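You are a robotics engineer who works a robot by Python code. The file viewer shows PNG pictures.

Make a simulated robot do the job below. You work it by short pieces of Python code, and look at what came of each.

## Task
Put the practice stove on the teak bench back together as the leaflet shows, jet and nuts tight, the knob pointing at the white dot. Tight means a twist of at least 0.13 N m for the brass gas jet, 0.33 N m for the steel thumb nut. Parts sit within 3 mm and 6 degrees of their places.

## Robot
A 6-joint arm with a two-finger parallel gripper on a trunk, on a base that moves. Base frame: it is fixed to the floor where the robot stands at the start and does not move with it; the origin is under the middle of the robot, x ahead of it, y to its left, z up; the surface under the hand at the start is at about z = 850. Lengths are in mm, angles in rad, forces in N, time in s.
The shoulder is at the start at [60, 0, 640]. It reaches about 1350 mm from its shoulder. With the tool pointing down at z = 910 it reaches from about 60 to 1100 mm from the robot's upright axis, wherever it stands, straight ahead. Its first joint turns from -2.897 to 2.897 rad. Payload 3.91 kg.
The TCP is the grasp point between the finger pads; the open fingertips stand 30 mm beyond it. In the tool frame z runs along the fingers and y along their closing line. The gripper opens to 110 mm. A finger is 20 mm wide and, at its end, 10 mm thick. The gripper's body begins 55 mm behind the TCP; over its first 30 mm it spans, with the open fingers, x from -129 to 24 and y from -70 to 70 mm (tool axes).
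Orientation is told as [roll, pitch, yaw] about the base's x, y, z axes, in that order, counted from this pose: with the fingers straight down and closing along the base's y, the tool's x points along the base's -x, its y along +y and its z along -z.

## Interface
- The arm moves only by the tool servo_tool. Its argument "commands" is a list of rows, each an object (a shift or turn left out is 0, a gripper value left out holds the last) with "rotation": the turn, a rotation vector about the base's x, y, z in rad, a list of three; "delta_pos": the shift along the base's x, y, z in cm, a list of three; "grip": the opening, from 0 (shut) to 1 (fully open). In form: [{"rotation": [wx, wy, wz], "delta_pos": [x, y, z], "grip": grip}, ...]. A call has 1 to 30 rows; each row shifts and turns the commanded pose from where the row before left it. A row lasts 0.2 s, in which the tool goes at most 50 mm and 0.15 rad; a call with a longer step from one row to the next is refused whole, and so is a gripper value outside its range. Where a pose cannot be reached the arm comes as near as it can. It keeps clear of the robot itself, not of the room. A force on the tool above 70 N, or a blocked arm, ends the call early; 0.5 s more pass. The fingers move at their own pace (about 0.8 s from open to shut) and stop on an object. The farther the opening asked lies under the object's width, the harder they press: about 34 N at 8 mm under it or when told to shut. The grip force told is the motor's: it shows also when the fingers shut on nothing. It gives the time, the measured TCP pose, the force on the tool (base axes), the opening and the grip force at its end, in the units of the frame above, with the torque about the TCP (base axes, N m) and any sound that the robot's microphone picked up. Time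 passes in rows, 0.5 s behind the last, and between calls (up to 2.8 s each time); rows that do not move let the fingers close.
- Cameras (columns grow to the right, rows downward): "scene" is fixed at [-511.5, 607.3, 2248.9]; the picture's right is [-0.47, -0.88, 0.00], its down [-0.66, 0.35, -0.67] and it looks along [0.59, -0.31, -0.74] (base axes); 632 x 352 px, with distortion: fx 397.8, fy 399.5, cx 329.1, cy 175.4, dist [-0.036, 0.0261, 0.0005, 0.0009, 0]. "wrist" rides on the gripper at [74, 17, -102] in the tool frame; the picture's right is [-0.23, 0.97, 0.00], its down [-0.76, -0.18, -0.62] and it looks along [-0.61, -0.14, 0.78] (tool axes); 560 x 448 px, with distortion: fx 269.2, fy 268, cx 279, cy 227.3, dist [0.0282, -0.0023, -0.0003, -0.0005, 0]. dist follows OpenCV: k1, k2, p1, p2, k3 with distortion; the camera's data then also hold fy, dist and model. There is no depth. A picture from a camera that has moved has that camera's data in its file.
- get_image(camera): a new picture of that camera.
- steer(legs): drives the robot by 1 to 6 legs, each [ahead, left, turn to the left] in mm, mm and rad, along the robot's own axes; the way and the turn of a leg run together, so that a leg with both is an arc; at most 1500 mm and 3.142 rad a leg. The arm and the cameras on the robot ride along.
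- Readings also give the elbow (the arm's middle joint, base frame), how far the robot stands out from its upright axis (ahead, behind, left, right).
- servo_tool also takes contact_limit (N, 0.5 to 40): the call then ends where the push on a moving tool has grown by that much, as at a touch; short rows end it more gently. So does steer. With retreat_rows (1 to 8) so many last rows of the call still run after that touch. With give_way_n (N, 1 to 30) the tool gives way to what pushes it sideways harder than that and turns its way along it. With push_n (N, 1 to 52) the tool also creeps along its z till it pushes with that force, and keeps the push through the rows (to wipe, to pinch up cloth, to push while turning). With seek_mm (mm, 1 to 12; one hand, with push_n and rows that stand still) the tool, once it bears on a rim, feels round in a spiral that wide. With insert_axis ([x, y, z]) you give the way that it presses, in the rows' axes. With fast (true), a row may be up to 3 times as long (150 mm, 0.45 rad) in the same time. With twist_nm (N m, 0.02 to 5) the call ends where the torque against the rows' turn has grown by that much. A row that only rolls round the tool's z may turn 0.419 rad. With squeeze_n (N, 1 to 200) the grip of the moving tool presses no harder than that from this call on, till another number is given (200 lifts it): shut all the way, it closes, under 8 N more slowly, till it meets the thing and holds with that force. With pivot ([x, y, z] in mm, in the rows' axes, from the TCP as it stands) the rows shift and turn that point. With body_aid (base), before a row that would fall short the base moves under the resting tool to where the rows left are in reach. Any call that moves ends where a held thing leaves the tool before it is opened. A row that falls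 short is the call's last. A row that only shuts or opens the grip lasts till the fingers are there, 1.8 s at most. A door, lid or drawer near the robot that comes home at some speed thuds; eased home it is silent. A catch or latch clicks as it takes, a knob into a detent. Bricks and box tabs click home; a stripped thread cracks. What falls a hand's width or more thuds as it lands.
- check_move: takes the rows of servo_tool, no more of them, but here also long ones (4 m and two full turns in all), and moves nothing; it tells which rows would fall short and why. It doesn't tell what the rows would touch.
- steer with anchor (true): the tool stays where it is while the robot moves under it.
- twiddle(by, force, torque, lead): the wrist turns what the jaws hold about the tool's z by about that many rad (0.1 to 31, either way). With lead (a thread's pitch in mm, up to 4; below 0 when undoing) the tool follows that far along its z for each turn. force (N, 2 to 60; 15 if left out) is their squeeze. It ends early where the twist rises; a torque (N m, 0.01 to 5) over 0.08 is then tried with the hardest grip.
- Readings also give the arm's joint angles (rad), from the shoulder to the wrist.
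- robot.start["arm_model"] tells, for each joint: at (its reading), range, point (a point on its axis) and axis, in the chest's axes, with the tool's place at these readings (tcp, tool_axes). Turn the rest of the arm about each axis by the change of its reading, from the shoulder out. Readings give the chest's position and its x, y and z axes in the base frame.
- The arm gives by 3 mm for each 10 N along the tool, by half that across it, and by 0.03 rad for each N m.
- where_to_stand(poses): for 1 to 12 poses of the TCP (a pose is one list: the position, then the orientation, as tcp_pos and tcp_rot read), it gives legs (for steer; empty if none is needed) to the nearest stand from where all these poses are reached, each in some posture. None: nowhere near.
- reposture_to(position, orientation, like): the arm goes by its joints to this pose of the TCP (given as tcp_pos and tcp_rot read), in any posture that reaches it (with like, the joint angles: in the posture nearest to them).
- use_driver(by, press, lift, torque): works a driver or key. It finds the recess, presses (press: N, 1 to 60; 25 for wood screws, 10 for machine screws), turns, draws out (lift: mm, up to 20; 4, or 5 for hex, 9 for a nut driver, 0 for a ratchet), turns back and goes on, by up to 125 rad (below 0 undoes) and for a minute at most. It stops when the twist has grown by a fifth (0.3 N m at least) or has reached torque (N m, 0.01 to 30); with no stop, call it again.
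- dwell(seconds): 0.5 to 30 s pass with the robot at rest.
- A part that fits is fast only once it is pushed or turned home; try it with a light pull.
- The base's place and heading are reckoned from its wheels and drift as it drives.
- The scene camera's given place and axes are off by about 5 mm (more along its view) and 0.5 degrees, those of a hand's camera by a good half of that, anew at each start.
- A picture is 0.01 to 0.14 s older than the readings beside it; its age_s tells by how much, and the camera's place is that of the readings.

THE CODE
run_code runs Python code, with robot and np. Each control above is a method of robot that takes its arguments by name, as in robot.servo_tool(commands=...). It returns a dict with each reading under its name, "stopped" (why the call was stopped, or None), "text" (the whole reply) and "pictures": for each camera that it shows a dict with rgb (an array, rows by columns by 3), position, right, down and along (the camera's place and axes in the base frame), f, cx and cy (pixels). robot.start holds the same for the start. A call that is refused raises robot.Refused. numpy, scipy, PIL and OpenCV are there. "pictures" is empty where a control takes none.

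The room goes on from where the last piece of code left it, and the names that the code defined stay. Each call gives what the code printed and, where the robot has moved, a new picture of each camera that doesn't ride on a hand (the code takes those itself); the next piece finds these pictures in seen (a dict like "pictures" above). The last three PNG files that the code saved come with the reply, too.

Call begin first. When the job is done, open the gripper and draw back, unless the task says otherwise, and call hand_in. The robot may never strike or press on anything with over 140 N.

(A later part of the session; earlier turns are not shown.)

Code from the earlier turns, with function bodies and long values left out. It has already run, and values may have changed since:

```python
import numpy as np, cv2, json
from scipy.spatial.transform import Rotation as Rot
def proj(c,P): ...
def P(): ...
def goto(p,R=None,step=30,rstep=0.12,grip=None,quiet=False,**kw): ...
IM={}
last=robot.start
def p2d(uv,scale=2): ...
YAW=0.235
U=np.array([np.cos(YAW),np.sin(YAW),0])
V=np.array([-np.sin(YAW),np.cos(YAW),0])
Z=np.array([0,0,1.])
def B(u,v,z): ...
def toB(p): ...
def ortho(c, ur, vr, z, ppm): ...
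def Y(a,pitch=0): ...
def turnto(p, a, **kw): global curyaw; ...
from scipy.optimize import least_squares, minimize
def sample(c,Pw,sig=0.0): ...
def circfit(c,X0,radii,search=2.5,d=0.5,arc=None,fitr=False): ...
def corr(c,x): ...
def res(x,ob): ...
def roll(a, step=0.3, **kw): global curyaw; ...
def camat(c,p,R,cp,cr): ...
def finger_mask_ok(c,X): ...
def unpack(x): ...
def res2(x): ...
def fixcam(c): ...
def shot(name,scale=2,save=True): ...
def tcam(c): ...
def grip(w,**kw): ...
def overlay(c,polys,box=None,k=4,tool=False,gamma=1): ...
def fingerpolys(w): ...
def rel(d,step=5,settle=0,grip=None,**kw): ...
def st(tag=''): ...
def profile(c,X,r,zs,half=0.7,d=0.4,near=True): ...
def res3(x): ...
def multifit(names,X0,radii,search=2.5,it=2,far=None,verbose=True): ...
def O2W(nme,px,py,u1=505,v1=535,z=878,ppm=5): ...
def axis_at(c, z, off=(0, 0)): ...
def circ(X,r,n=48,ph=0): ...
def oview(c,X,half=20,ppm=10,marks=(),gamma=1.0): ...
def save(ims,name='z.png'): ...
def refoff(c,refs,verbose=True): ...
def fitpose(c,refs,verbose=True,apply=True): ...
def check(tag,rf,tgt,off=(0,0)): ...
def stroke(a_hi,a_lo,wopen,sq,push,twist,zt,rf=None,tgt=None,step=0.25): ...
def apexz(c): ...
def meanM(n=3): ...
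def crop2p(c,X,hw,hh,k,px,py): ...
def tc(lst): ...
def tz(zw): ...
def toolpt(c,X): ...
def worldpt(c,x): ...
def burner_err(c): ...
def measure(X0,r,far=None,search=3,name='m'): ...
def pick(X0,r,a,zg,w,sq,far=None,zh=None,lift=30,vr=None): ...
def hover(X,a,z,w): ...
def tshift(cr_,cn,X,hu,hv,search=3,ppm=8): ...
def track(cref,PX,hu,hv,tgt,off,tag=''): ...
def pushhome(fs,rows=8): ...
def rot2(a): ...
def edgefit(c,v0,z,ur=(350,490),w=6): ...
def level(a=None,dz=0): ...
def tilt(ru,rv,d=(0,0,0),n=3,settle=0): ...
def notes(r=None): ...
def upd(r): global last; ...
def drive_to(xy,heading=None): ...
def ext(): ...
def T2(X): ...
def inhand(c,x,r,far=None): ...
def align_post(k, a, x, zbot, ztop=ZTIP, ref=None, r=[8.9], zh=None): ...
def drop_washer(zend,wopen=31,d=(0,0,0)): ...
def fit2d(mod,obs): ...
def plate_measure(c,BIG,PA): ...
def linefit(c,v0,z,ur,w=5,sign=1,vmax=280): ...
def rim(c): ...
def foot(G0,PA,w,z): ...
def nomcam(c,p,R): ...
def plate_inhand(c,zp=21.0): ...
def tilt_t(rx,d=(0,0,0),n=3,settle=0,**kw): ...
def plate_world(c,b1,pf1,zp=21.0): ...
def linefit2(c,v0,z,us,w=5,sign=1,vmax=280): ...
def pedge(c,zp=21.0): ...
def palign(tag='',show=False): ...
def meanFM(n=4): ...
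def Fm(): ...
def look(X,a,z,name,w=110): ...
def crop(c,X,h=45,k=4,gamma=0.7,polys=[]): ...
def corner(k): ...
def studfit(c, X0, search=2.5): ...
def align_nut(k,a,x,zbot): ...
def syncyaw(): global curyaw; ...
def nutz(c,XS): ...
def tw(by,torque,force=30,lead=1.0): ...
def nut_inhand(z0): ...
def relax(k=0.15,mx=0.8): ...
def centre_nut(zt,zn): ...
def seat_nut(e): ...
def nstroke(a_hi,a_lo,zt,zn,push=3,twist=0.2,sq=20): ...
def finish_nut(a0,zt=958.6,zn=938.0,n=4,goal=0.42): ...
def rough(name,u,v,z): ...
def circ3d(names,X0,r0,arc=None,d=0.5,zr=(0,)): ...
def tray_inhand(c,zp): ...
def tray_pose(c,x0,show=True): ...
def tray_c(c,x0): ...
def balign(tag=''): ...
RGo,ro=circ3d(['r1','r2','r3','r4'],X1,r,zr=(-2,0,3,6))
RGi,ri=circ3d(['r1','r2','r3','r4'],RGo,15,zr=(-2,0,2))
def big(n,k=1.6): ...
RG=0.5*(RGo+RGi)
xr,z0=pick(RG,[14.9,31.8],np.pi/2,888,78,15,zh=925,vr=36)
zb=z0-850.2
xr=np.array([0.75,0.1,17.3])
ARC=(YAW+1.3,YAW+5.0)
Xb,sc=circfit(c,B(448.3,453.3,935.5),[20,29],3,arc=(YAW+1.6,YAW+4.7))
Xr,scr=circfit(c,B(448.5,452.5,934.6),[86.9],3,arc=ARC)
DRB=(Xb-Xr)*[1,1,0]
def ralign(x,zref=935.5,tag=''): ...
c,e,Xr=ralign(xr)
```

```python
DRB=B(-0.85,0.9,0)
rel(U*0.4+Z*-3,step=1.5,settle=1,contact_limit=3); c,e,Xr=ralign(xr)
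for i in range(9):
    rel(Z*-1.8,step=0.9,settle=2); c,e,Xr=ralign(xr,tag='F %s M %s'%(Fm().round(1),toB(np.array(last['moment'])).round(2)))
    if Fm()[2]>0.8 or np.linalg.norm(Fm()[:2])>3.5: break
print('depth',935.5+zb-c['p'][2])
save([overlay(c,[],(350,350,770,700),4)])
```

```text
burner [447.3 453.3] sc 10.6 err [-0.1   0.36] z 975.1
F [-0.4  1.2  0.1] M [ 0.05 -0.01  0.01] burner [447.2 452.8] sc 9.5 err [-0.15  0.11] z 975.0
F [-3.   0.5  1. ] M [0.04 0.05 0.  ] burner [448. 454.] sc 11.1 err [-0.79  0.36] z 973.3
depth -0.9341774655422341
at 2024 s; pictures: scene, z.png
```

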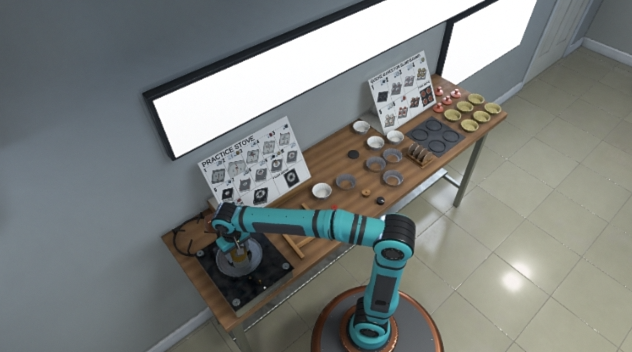

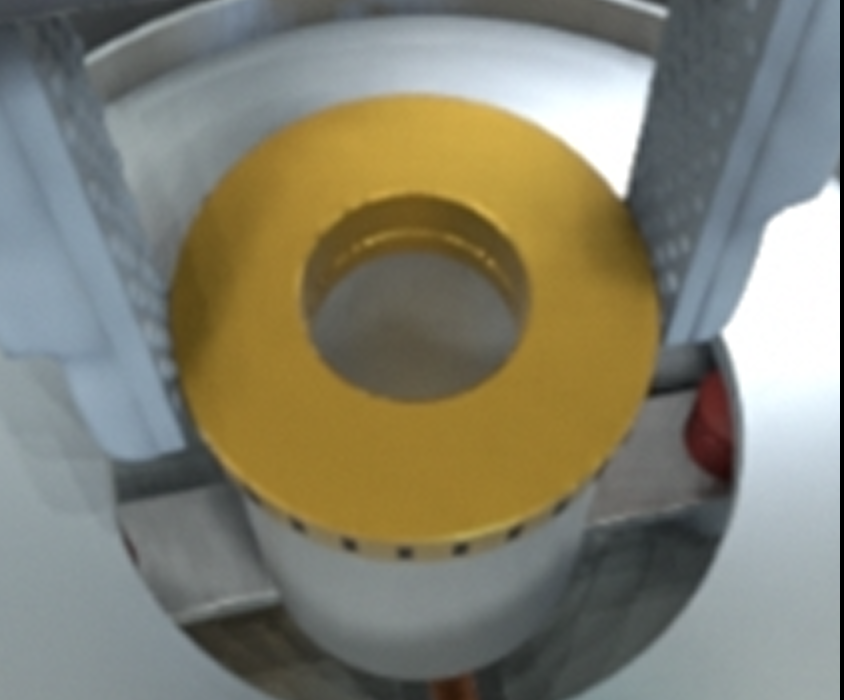

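```python
ZB=938.0
rel(B(-1.3,0.3,0.5),settle=2); c,e,Xr=ralign(xr,tag='F %s'%Fm().round(1))
for i in range(10):
    F=Fm(); rel(Z*-1.6+B(F[0],F[1],0)*0.15,step=0.9,settle=2); c,e,Xr=ralign(xr,tag='F %s M %s'%(Fm().round(1),toB(np.array(last['moment'])).round(2)))
    if Fm()[2]>1.5 or np.linalg.norm(Fm()[:2])>4: break
print('depth',ZB+zb-c['p'][2])
save([overlay(c,[],(350,350,770,700),4)])
```

```text
F [-0.4  0.7  1.2] burner [448.6 454. ] sc 10.3 err [-1.64  0.45] z 973.7
F [-0.7 -0.5  3.6] M [ 0.01 -0.01 -0.01] burner [448.6 454. ] sc 10.2 err [-1.64  0.43] z 973.7
depth 1.1583828755778995
at 2025 s; pictures: scene, z.png
```

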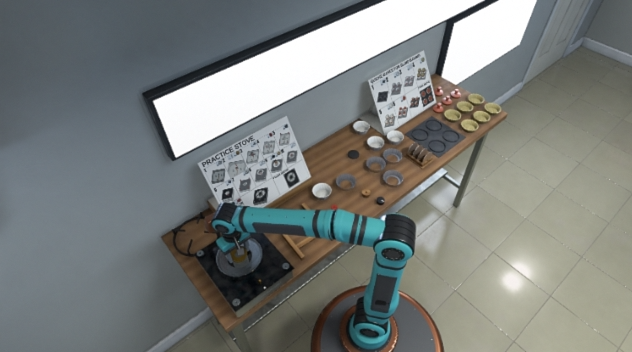

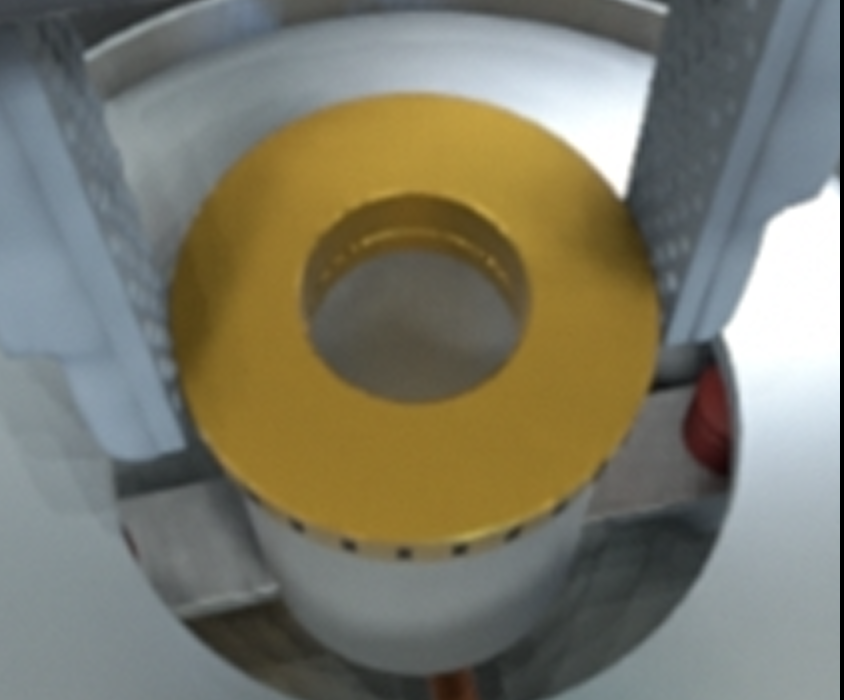

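```python
r=upd(robot.servo_tool(commands=[{'delta_pos':[0,0,0]}]*10,push_n=4,seek_mm=3)); st(); print(r['stopped'])
c,e,Xr=ralign(xr); print('depth',ZB+zb-c['p'][2]); X,sc=circfit(c,worldpt(c,xr),[14.9,31.8],2); print(toolpt(c,X),sc)
save([overlay(c,[],(350,350,770,700),4)])
```

```text
B [444.8 456.6 967.4] rot [-0.017  0.004  0.012] F [-0.1 -1.6 -1. ] M [-0.02 -0.03 -0.03] w 63.0 gf 13.2 | stopped in row 10: it sank and bears again, or is held from two sides;
stopped in row 10: it sank and bears again, or is held from two sides; the commanded pose is now the measured one
 burner [447.5 453.6] sc 11.0 err [-3.73  2.31] z 967.6
depth 7.191980499487045
[ 3.30119319e-01 -3.71767289e-03  1.73005340e+01] 15.853341180880971
at 2033 s; pictures: scene, z.png
```

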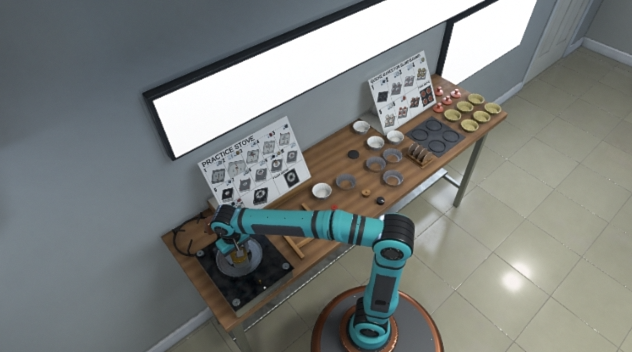

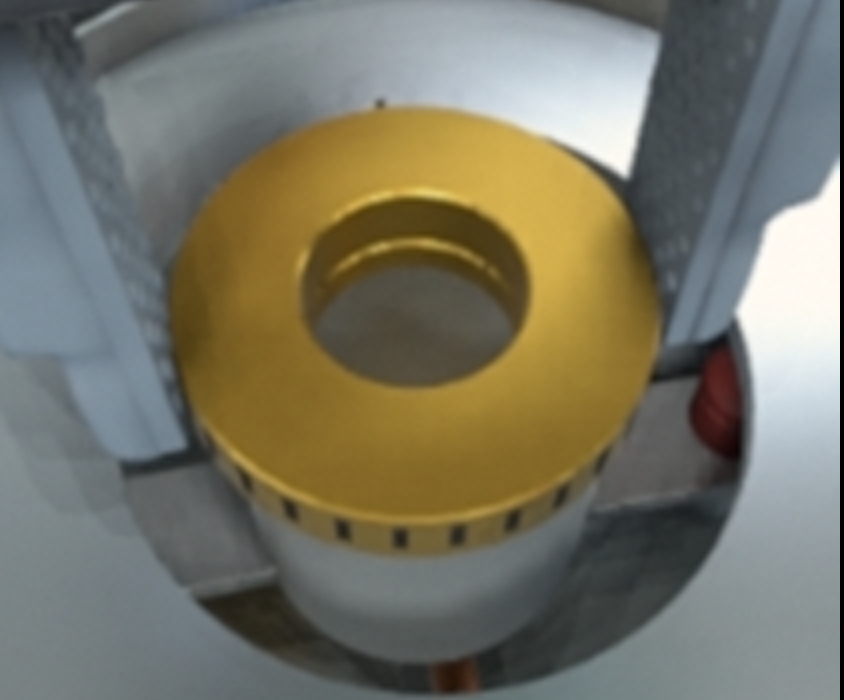

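```python
def ring_pose(c,x0=(0.5,0,17.3),radii=((14.9,0),(31.8,0))):
    th=np.r_[np.linspace(-1.15,1.15,40),np.linspace(np.pi-1.15,np.pi+1.15,40)]; e=np.stack([np.cos(th),np.sin(th),0*th],-1); d=tcam(c)
    def pts(x,r,h,e=e): return x[:3]+Rot.from_rotvec([x[3],x[4],0]).apply(e*r+[0,0,h])
    def s(x): return -sum(np.sqrt(np.linalg.norm(sample(d,pts(x,r+.5,h))-sample(d,pts(x,r-.5,h)),axis=-1)).mean() for r,h in radii)
    best=None
    for t in(-0.2,-0.1,0,0.1,0.2):
        x1=np.r_[x0,0,t]; o=minimize(s,x1,method='Nelder-Mead',options=dict(xatol=.005,fatol=.001,initial_simplex=np.vstack([x1,x1+np.diag([1,1,1,.03,.03])])))
        if best is None or o.fun<best.fun: best=o
    print('  ring',best.x.round(3),'sc %.1f'%-best.fun); return best.x
xp=ring_pose(c)
for rr_ in(20,29): circ3d(['pd2','td1','rb0','tg5','tg6','pr1','pr3'],B(447.5,454,936.5),rr_,zr=(-1,1,3))
```

```text
ring [-4.5000e-01 -8.3000e-02  1.8636e+01 -5.0000e-03 -1.0000e-03] sc 16.7
[447.36 453.64 937.04] r 19.87 sc 8.0
[447.61 453.65 936.85] r 29.09 sc 7.4
at 2033 s; pictures: none, as the robot has not moved
```

```python
c=shot('rb1',save=False); BT=B(447.5,453.65,937.0)
Xr,sc=circfit(c,B(448.5,452.5,934.6),[86.9],3.5,arc=ARC); print(toB(Xr), toB(c['p']), toB(worldpt(c,xp[:3])))
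save([overlay(c,[circ(BT,29),circ(BT-Z*40,29),circ(Xr,86.9,90),circ(worldpt(c,xp[:3]),31.8),circ(worldpt(c,xp[:3]+[0,0,10]),31.8),circ(Xr*[1,1,0]+Z*926.8,46.9)],(150,290,970,896),4)])
```

```text
[448.39415257 452.72683074 934.6       ] [444.64368495 456.36681616 967.64915837] [445.04652849 455.98344087 949.01541977]
at 2033 s; pictures: z.png
```

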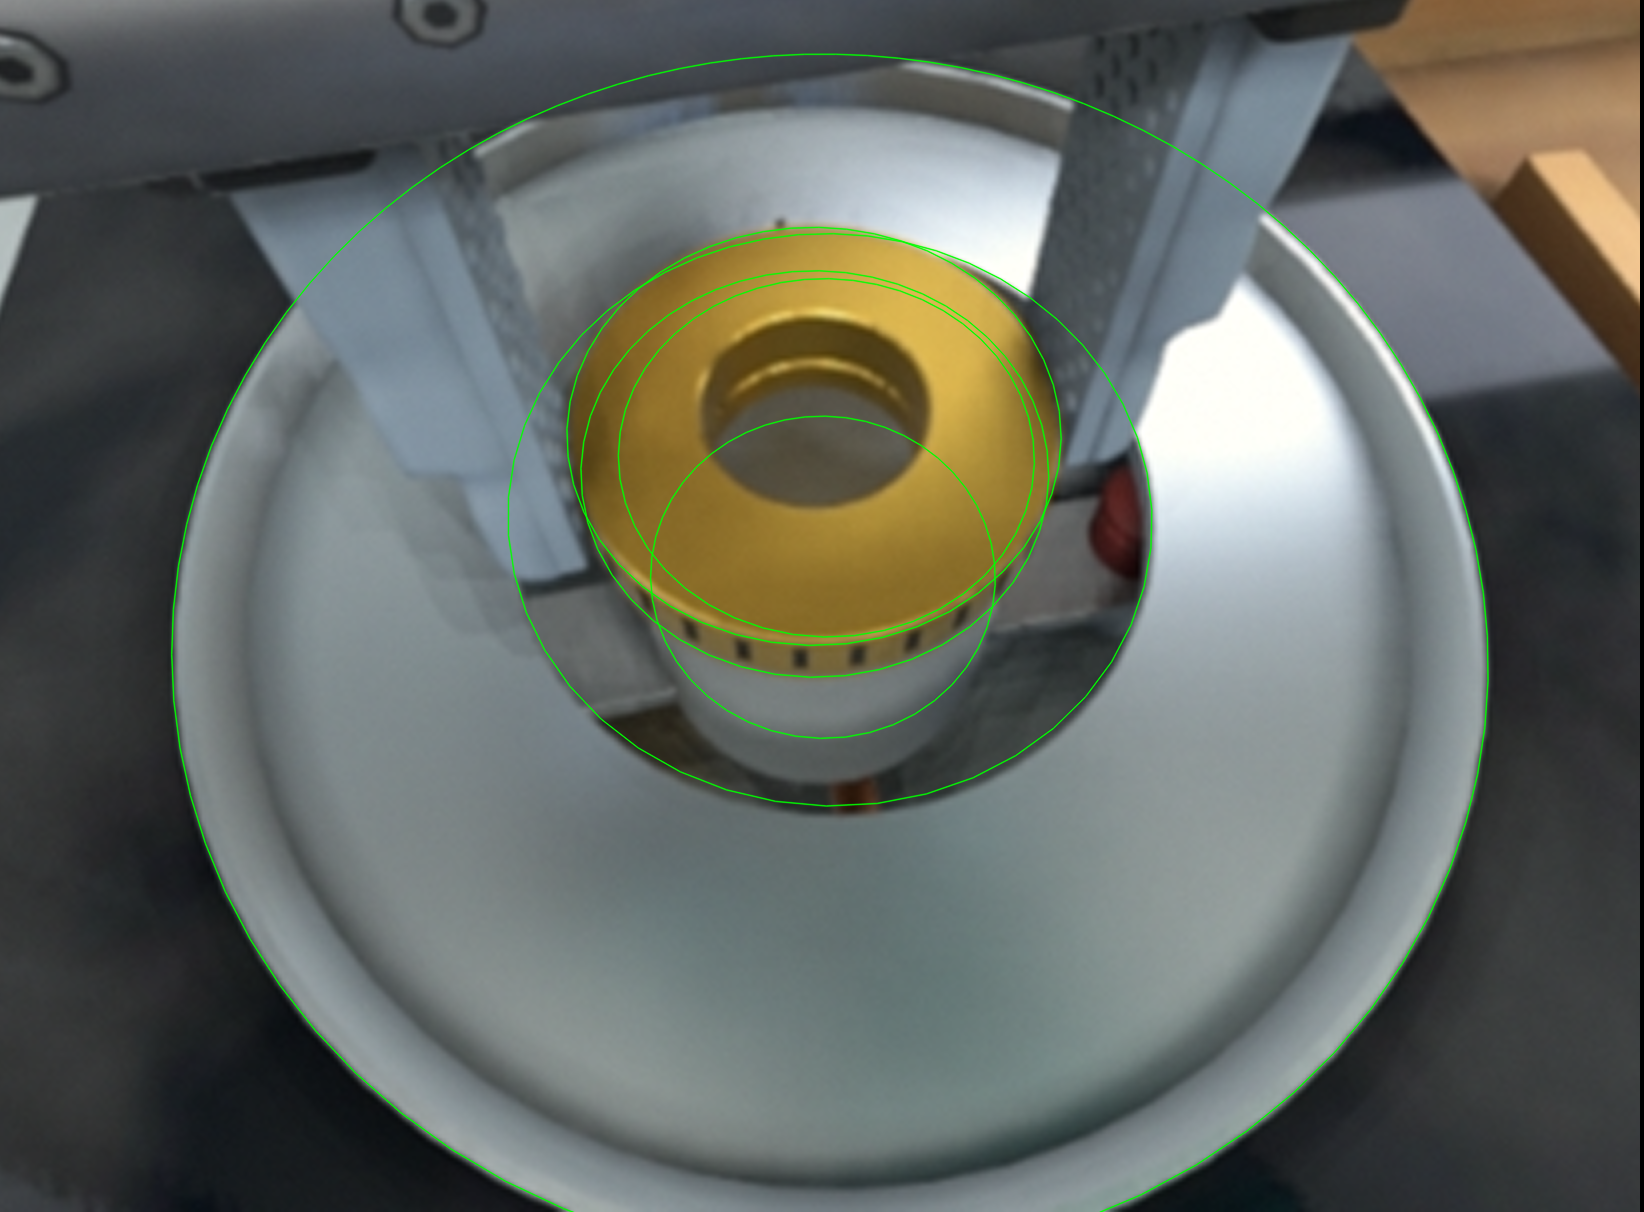

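```python
ims=[]
for n in['ov1','pd2','tg5','tg6','td1','pd1','rb1']:
    ims.append(crop(IM[n],B(486.5,453,941),h=34,k=4,gamma=0.9,polys=[B(486.5,453,941),B(486.5,453,947)]))
save(ims)
for n in['ov1','pd2','tg5','tg6','td1','pd1','rb1']:
    uv=p2d(proj(IM[n],B(486.5,453,941))); print(n,int(uv[0]//2*2)-34,int(uv[1]//2*2)-34)
```

```text
ov1 458 434
pd2 416 442
tg5 506 410
tg6 494 356
td1 504 492
pd1 168 354
rb1 504 364
at 2033 s; pictures: z.png
```

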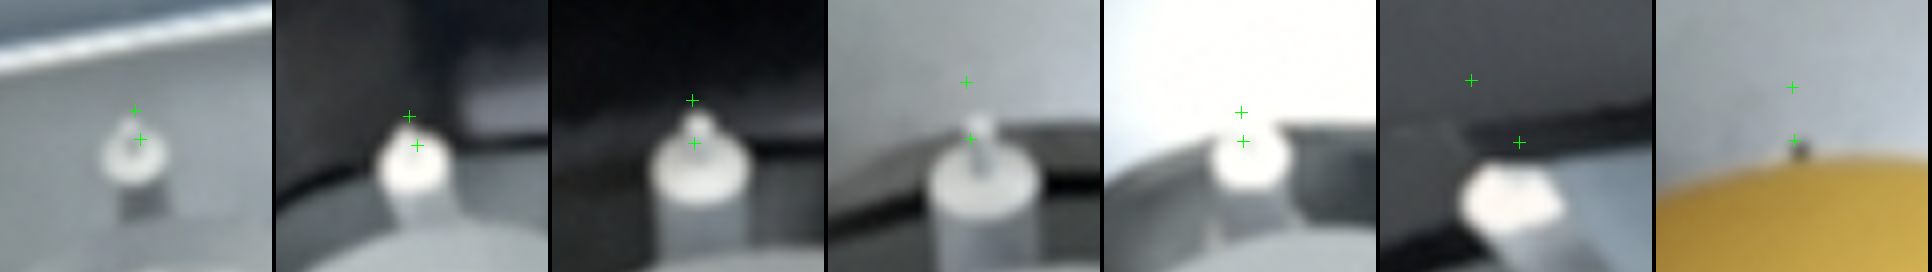

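```python
def rstate(tag=''):
    global xp
    c=shot('m',save=False); Xr,sc=circfit(c,B(448.5,452.5,934.6),[86.9],3.5,arc=ARC); xp=ring_pose(c); W_=worldpt(c,xp[:3]); e=(W_-Xr-DRB)*[1,1,0]
    print(tag,'F',Fm().round(1),'M',toB(np.array(last['moment'])).round(2),'ring off',toB(e)[:2].round(2),'top %.1f'%W_[2],'rot',np.round(last['tcp_rot'],3)); return c,e
upd(robot.servo_tool(commands=[{'rotation':(U*0.005).tolist(),'delta_pos':(V*-0.045).tolist()}]*3+[{'delta_pos':[0,0,0]}]*2)); c,e=rstate()
for i in range(4):
    if np.linalg.norm(Fm()[:2])>2.5 or np.linalg.norm(e)<0.7: break
    rel(-e/np.linalg.norm(e)*0.8,settle=2); c,e=rstate()
```

```text
ring [-4.5600e-01 -8.3000e-02  1.8648e+01 -5.0000e-03 -1.0000e-03] sc 17.3
 F [ 0.   0.5 -1.6] M [-0.03  0.02 -0.02] ring off [-2.42  1.75] top 950.5 rot [-0.005  0.003  0.246]
  ring [-4.5500e-01 -8.4000e-02  1.8636e+01 -6.0000e-03 -0.0000e+00] sc 16.6
 F [ 0.2  0.1 -2.2] M [-0.04 -0.01  0.03] ring off [-1.46  1.06] top 950.1 rot [-0.005  0.005  0.246]
  ring [-4.5400e-01 -8.5000e-02  1.8638e+01 -6.0000e-03 -0.0000e+00] sc 16.6
 F [ 0.1 -0.3 -2. ] M [-0.01  0.    0.01] ring off [-1.46  1.11] top 950.1 rot [-0.005  0.005  0.246]
  ring [-4.5500e-01 -8.6000e-02  1.8638e+01 -5.0000e-03 -0.0000e+00] sc 17.1
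 F [-0.2  0.2 -2.8] M [-0.02  0.   -0.01] ring off [-0.42  0.63] top 950.4 rot [-0.005  0.005  0.246]
  ring [-4.6400e-01 -9.5000e-02  1.8658e+01 -5.0000e-03 -0.0000e+00] sc 16.7
 F [-0.5  0.2 -2.1] M [-0.04 -0.01 -0.02] ring off [-0.41  0.64] top 950.4 rot [-0.005  0.005  0.246]
at 2037 s; pictures: scene
```

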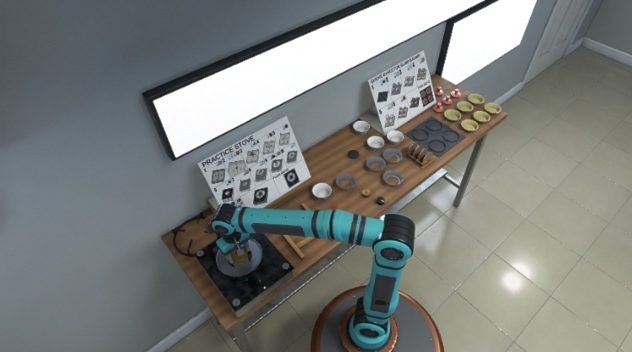

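```python
for i in range(6):
    F=Fm(); rel(Z*-1.1+B(F[0],F[1],0)*0.1,settle=2); c,e=rstate()
    if Fm()[2]>0.7: break
```

```text
ring [-4.5700e-01 -9.0000e-02  1.8644e+01 -5.0000e-03 -0.0000e+00] sc 16.7
 F [-1.  -0.1  0. ] M [-0.07  0.04  0.  ] ring off [-0.62  0.62] top 949.6 rot [-0.007  0.006  0.245]
  ring [-4.290e-01 -8.000e-02  1.859e+01 -5.000e-03 -3.000e-03] sc 16.8
 F [0.3 1.8 2.7] M [-0.1  -0.02  0.04] ring off [-0.93  0.44] top 949.5 rot [-0.007  0.006  0.245]
at 2038 s; pictures: scene
```

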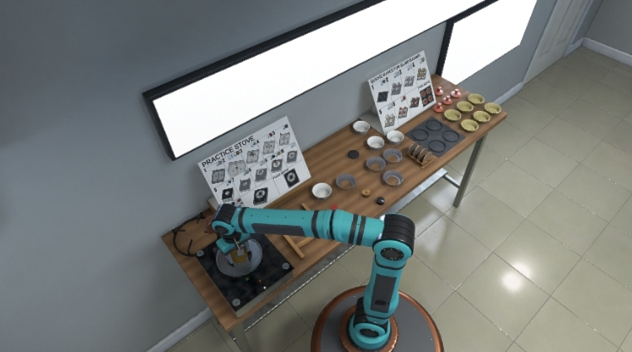

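```python
rel(Z*0.6,settle=1); grip(74); st('open'); rel(Z*25,step=5,contact_limit=3); rel(Z*20,step=10,grip=110); rel([0,0,0]); c=shot('rs1',save=False)
goto(B(345,454,985),Y(0),quiet=True); rel([0,0,0]); c=shot('rs2',2)
turnto(B(447,350,1000),np.pi/2); goto(B(447,350,985),Y(np.pi/2),quiet=True); rel([0,0,0]); c=shot('rs3',save=False)
Xo,ro=circ3d(['rs1','rs2','rs3'],B(447,454,948),31.8,zr=(-2,0,2)); Xi,ri=circ3d(['rs1','rs2','rs3'],B(447,454,948),14.9,zr=(-2,0,2)); Xt,rt=circ3d(['rs1','rs2','rs3'],B(448,453,934.6),86.9,zr=(-1,0,1))
save([crop(IM[n],B(447,454,940),h=110,k=3,gamma=0.8,polys=[circ(BT,29)] if n=='x' else []) for n in['rs2','rs3']])
```

```text
open B [446.9 451.8 968. ] rot [-0.007  0.007  0.011] F [ 0.2 -0.1  0. ] M [0.02 0.05 0.02] w 73.8 gf 0.1 | 
[447.74 454.22 948.45] r 32.29 sc 4.1
[449.37 453.66 944.33] r 15.44 sc 4.0
[448.02 452.8  935.96] r 86.33 sc 6.7
at 2049 s; pictures: scene, rs2.png, z.png
```

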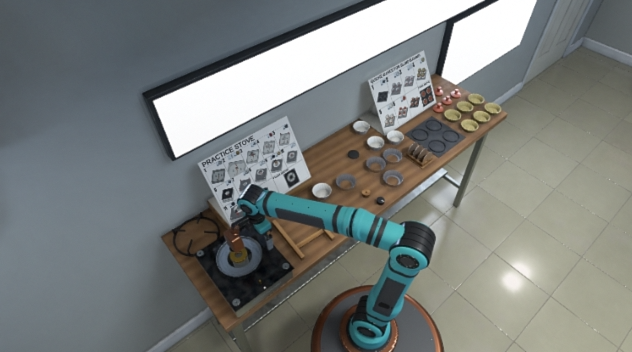

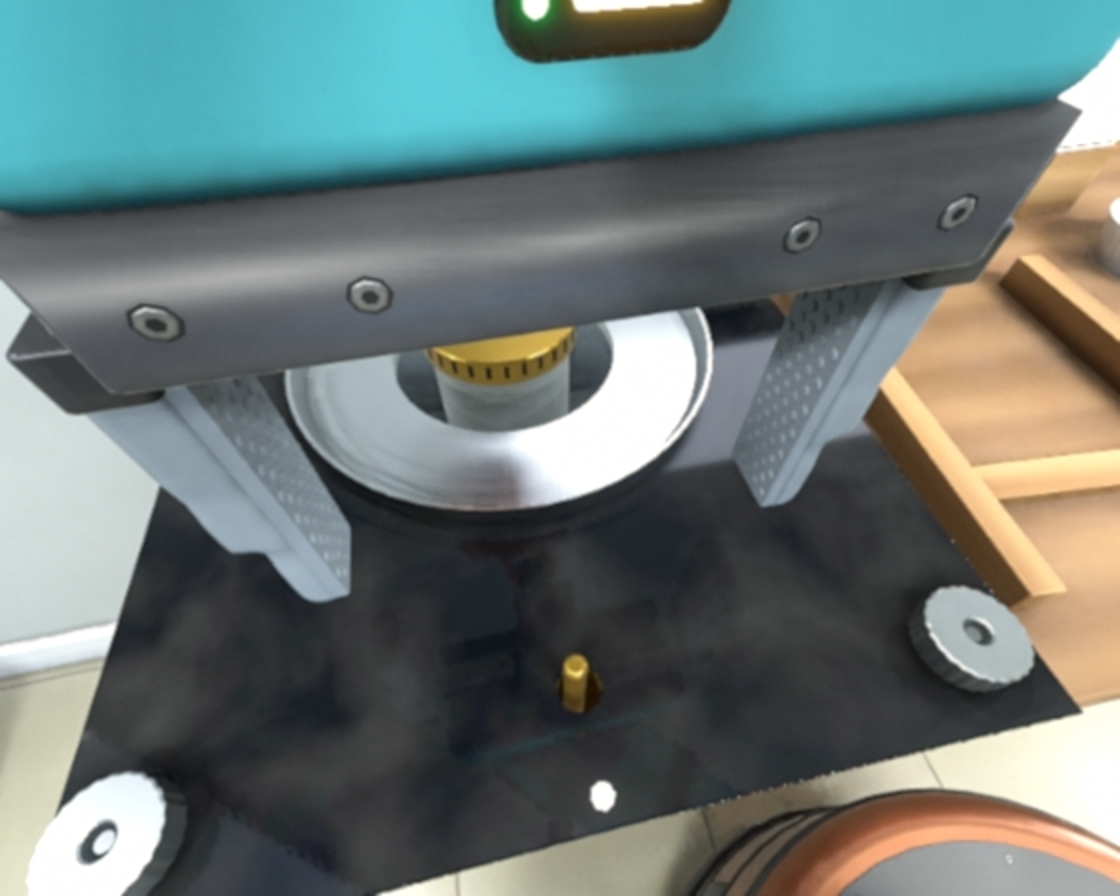

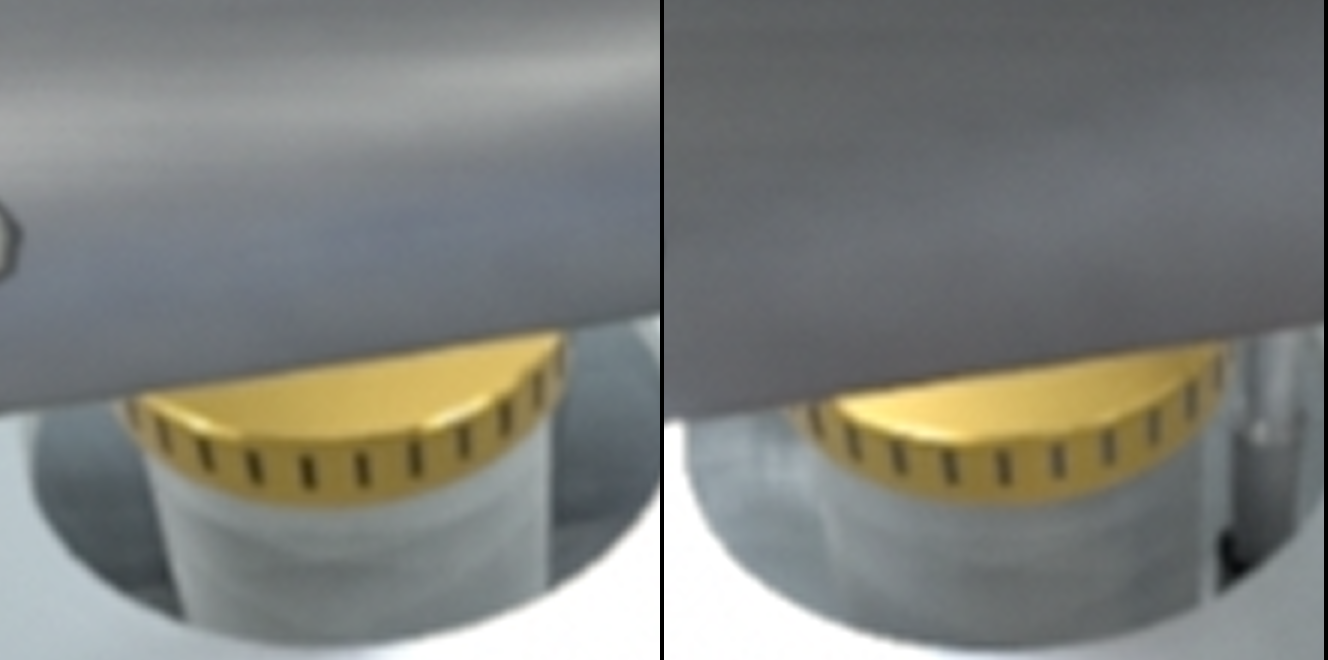

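```python
RT=B(447.3,454.1,948.8)
C0=rough('t2',932,635,860); print(toB(C0))
goto(B(447,350,1030),Y(np.pi/2),quiet=True); turnto(B(470,-100,1030),0); turnto(B(520,-300,980),0); rel([0,0,0]); c=shot('k1',2)
turnto(B(580,-300,980),-np.pi/2); rel([0,0,0]); c=shot('k2',2)
X1,sc,r=circfit(IM['t2'],C0,[28],4,fitr=True); print(toB(X1),sc,r)
CP,rc=circ3d(['t2','t5','k1','k2','r1'],X1,r,zr=(-3,0,3,6))
save([crop(IM[n],CP,h=80,k=2,gamma=0.6,polys=[circ(CP,rc)]) for n in['t2','t5','k1','k2','r1']])
```

```text
[ 594.55776092 -296.29958484  860.        ]
[ 597.25197904 -297.23684408  860.        ] 6.172676062461653 28.604477657933057
[ 595.98 -296.04  862.41] r 28.55 sc 4.4
at 2060 s; pictures: scene, k1.png, k2.png, z.png
```

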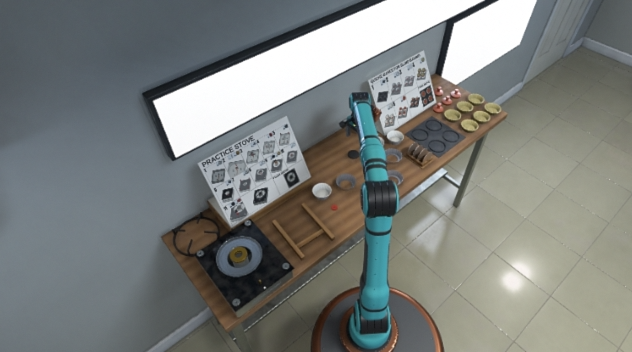

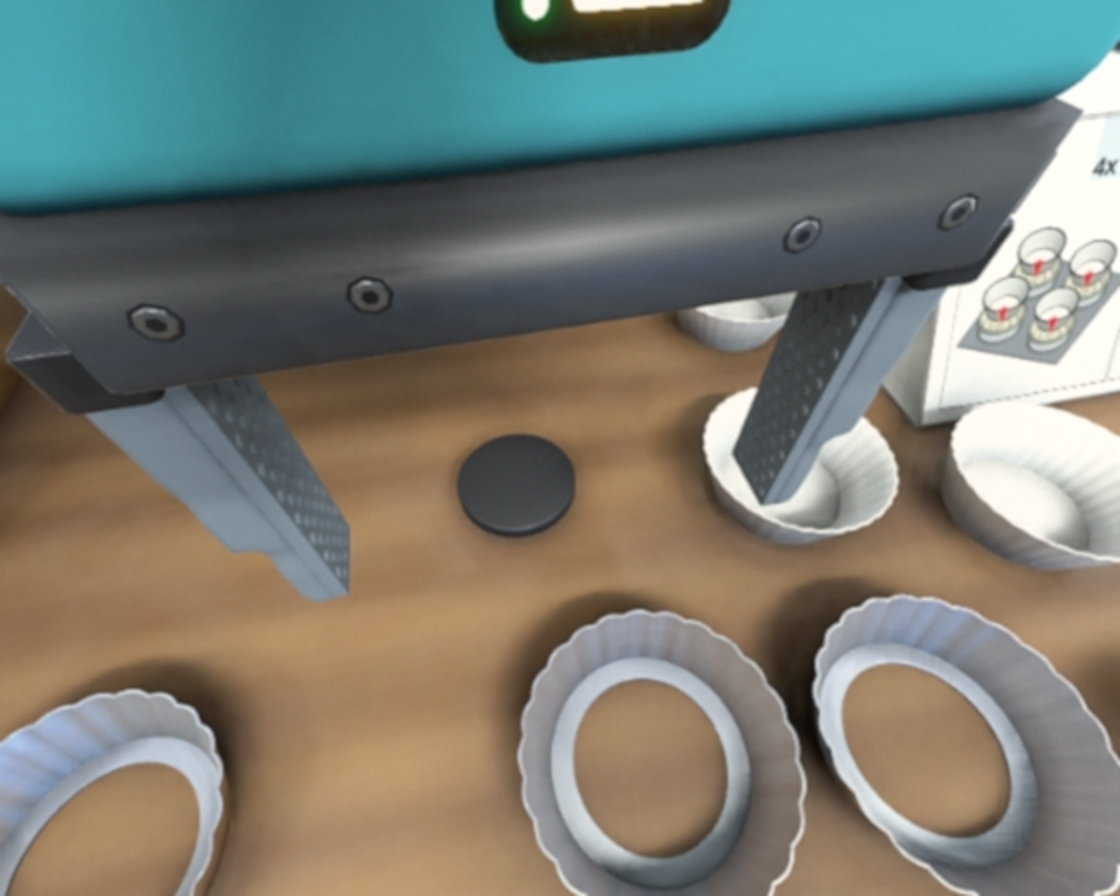

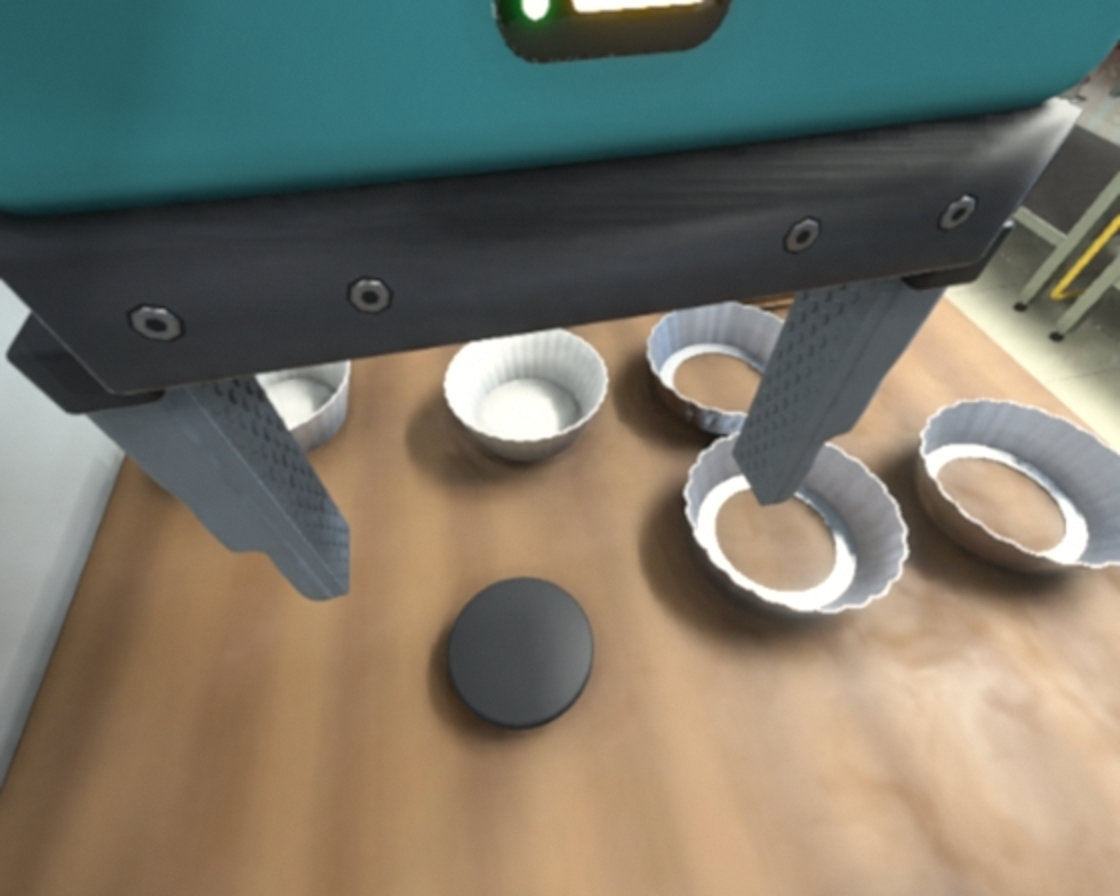

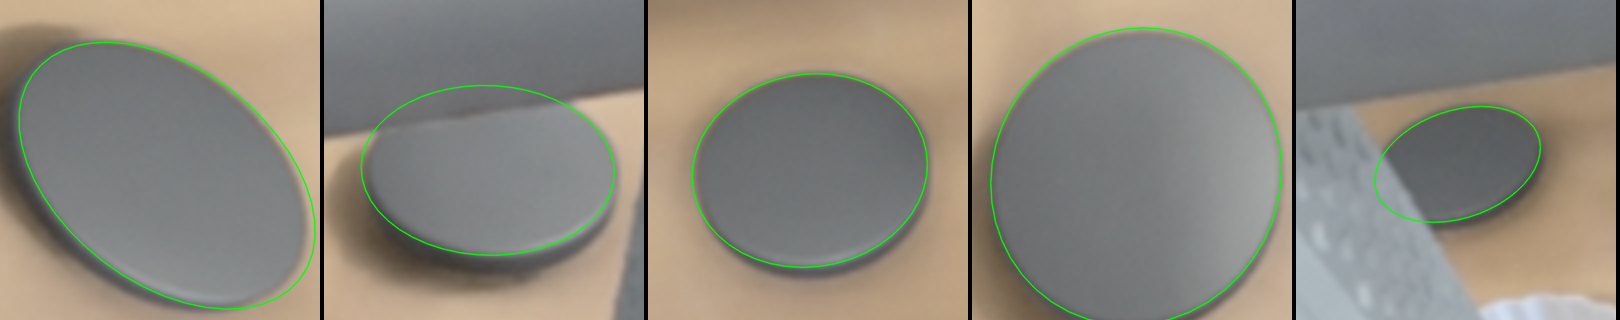

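```python
xc,z0=pick(CP,[28.5],-np.pi/2,886.3,70,15,far=2.0,zh=920,vr=32)
```

```text
hover err [-0.65  0.7 ] sc 6.3
low err [-0.42 -0.92] sc 6.9
at B [ 596.2 -295.5  887.1] rot [-3.000e-03  1.000e-03 -1.568e+00] F [-0.9 -0.7  0.4] M [ 0.04 -0.01  0.  ] w 69.9 gf 0.1 | 
grip B [ 595.7 -295.5  887.4] rot [-5.000e-03  1.000e-03 -1.568e+00] F [-0.3 -0.  -1.1] M [-0.02  0.01  0.01] w 56.7 gf 12.6 | 
in hand [-1.12 -0.12 24.93] z 887.34
lift B [ 595.9 -295.9  917.9] rot [-5.000e-03  1.000e-03 -1.568e+00] F [ 0.8  0.5 -0.7] M [-0.01  0.02 -0.01] w 56.7 gf 12.9 | 
in hand [-1.09 -0.2  24.93] sc 7.7
at 2070 s; pictures: scene, z.png
```

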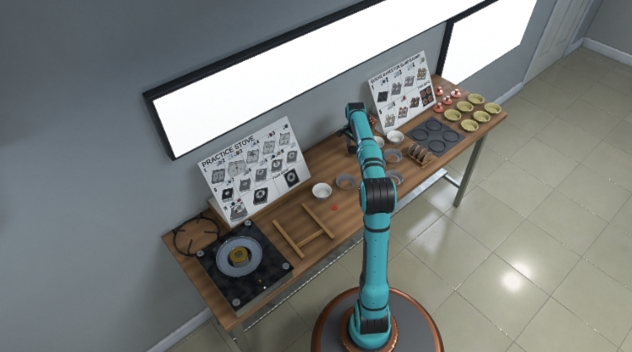

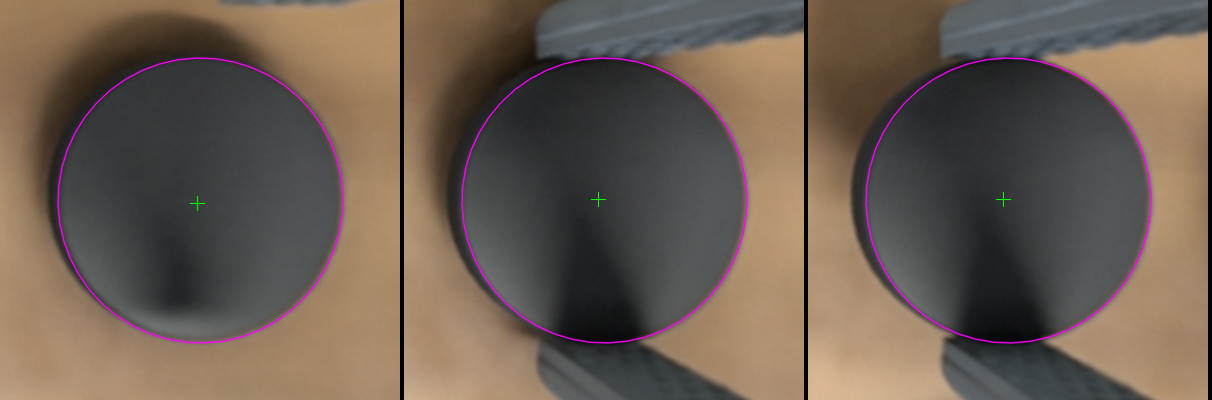

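```python
zb=z0-850.2; xc=np.array([-0.8,-0.1,24.9])
goto(B(590,-296,1030),Y(-np.pi/2),step=20,quiet=True)
turnto(B(450,-100,1040),-0.8); turnto(B(475,454,1040),0); rel([0,0,0]); c=shot('cb0',2)
ZR=935.3
Xb,sc=circfit(c,RT,[14.9,31.8],3,arc=(YAW+1.3,YAW+5.0)); Xr,scr=circfit(c,B(448.3,452.7,ZR),[86.7],3,arc=ARC); DRB=(Xb-Xr)*[1,1,0]; print(toB(Xb),sc,toB(DRB),scr)
c1=IM['rs1']; Xb1,sc=circfit(c1,RT,[14.9,31.8],3); Xr1,scr=circfit(c1,B(448.3,452.7,ZR),[86.7],3,arc=ARC); print(toB(Xb1),sc,toB(Xb1-Xr1)); DRB=0.5*(DRB+(Xb1-Xr1)*[1,1,0])
def ralign(x,zref,tag=''):
    c=shot('m',save=False); Xr,sc=circfit(c,B(448.3,452.7,ZR),[86.7],3.5,arc=ARC); Xb=Xr*[1,1,0]+DRB+Z*zref; e=axis_at(c,zref,x[:2])-Xb; print(tag,'ring',toB(Xb)[:2].round(1),'sc %.1f'%sc,'err',toB(e)[:2].round(2),'z %.1f'%c['p'][2]); return c,e,Xr
goto(Xb*[1,1,0]+Z*(949+zb+15),Y(0),step=10,quiet=True); rel([0,0,0]); c,e,Xr=ralign(xc,949)
rel(-e*0.8+Z*(949+zb+4-c['p'][2]),step=3,settle=1); c,e,Xr=ralign(xc,949)
save([overlay(c,[],(350,350,770,700),4,gamma=0.8)])
```

```text
[447.98056803 454.29030557 948.8       ] 13.962149571091977 [-0.88937404  1.12560873  0.        ] 6.870075510020151
[447.26731131 454.19125706 948.8       ] 14.920067881306839 [-0.8919674   1.25980464 13.5       ]
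 ring [447.5 454. ] sc 10.3 err [ 0.11 -0.57] z 1000.9
 ring [447.8 454.9] sc 10.6 err [ 0.44 -0.93] z 990.1
at 2082 s; pictures: scene, cb0.png, z.png
```

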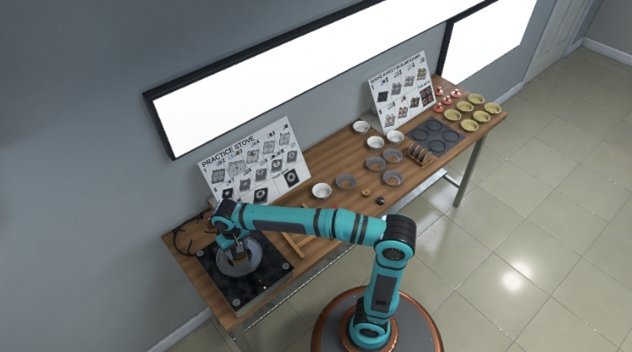

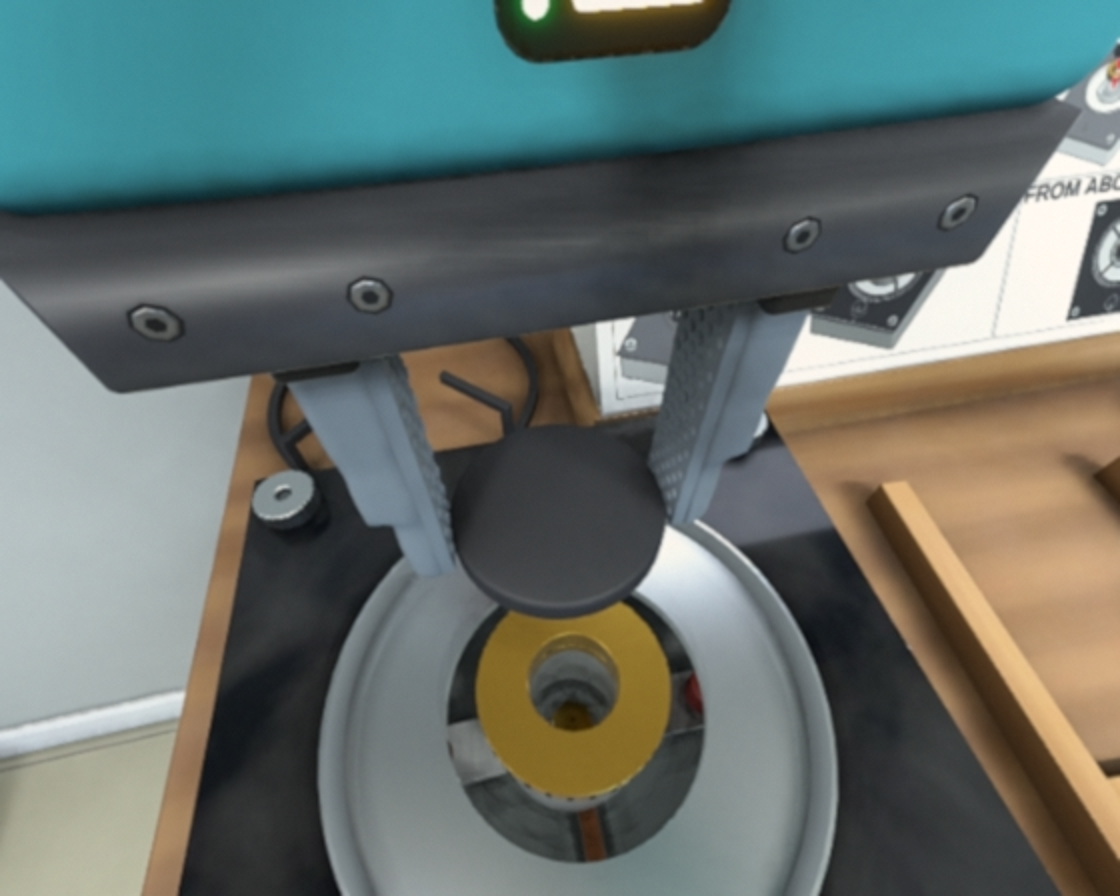

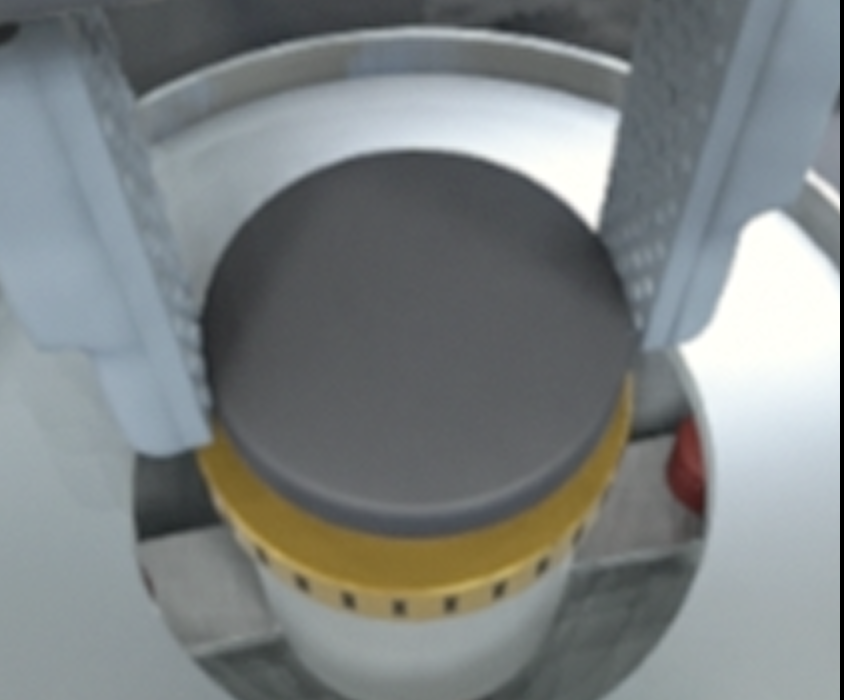

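```python
rel(B(-0.7,1.2,-2),step=1.5,settle=1); c,e,Xr=ralign(xc,949)
for i in range(9):
    F=Fm(); dd=(B(-0.3,0.3,0)-e)*0.5 if i<1 else B(F[0],F[1],0)*0.12
    rel(Z*-1.5+dd,step=0.9,settle=2); c,e,Xr=ralign(xc,949,tag='F %s M %s'%(Fm().round(1),toB(np.array(last['moment'])).round(2)))
    if Fm()[2]>1.2 or np.linalg.norm(Fm()[:2])>3: break
print('depth',949+zb-c['p'][2])
save([overlay(c,[],(350,350,770,700),4,gamma=0.8)])
```

```text
ring [448.1 453.8] sc 10.5 err [-0.37  0.56] z 988.6
F [-0.  -0.2 -1.4] M [ 0.02 -0.01 -0.02] ring [448.6 453.4] sc 10.5 err [-0.73  0.11] z 987.1
F [-0.   0.1 -1.2] M [-0.04  0.02  0.03] ring [447.9 453.1] sc 10.8 err [-0.43  0.24] z 985.0
F [-0.3  0.3 -0.9] M [0.   0.01 0.  ] ring [447.9 454.5] sc 10.8 err [0.09 0.39] z 983.9
F [-0.2 -0.  -1.1] M [-0.02  0.01  0.01] ring [447.8 453.6] sc 11.1 err [-0.73  0.58] z 981.8
F [-0.3  0.   2. ] M [-0.06  0.06  0.01] ring [448.  453.3] sc 11.3 err [-0.53  0.62] z 981.4
depth 4.791524302629682
at 2087 s; pictures: scene, z.png
```

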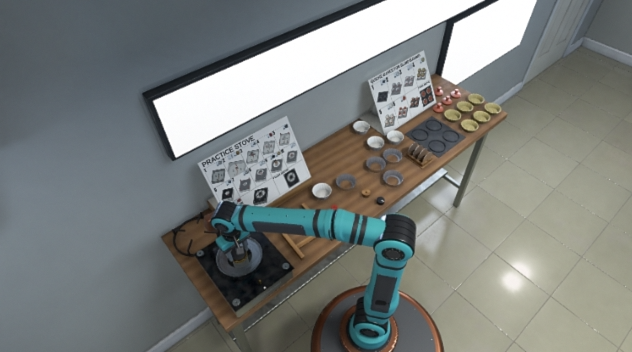

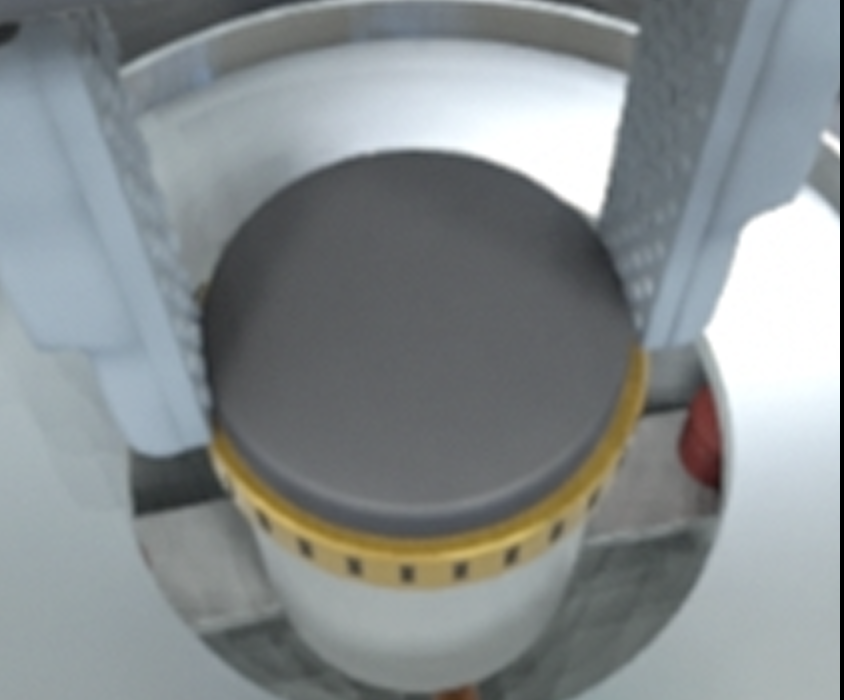

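```python
rel(Z*0.5,settle=1); grip(68); rel(Z*25,step=5,contact_limit=3); rel(Z*25,step=10,grip=110); rel([0,0,0]); c=shot('cs1',save=False); i1=overlay(c,[],(380,450,740,780),4,gamma=0.8)
goto(B(560,560,1040),Y(0),quiet=True); rel([0,0,0]); c=shot('ps1',2); st()
turnto(B(600,560,1040),-np.pi/2); goto(B(660,590,1040),Y(-np.pi/2),quiet=True,contact_limit=5); rel([0,0,0]); c=shot('ps2',2); st(); print(toB(np.array(last['elbow'])))
save([i1])
```

```text
B [ 561.6  558.9 1039.9] rot [-0.001  0.004 -0.004] F [0.1 0.9 0.8] M [ 0.   -0.03  0.04] w 110.0 gf 0.0 | 
 B [ 659.8  589.5 1038. ] rot [-0.002  0.002 -1.576] F [0.3 0.3 0.8] M [ 0.03 -0.02 -0.04] w 110.0 gf 0.0 | 
[ 209.88243972  274.06315239 1187.1       ]
at 2099 s; pictures: scene, ps1.png, ps2.png, z.png
```

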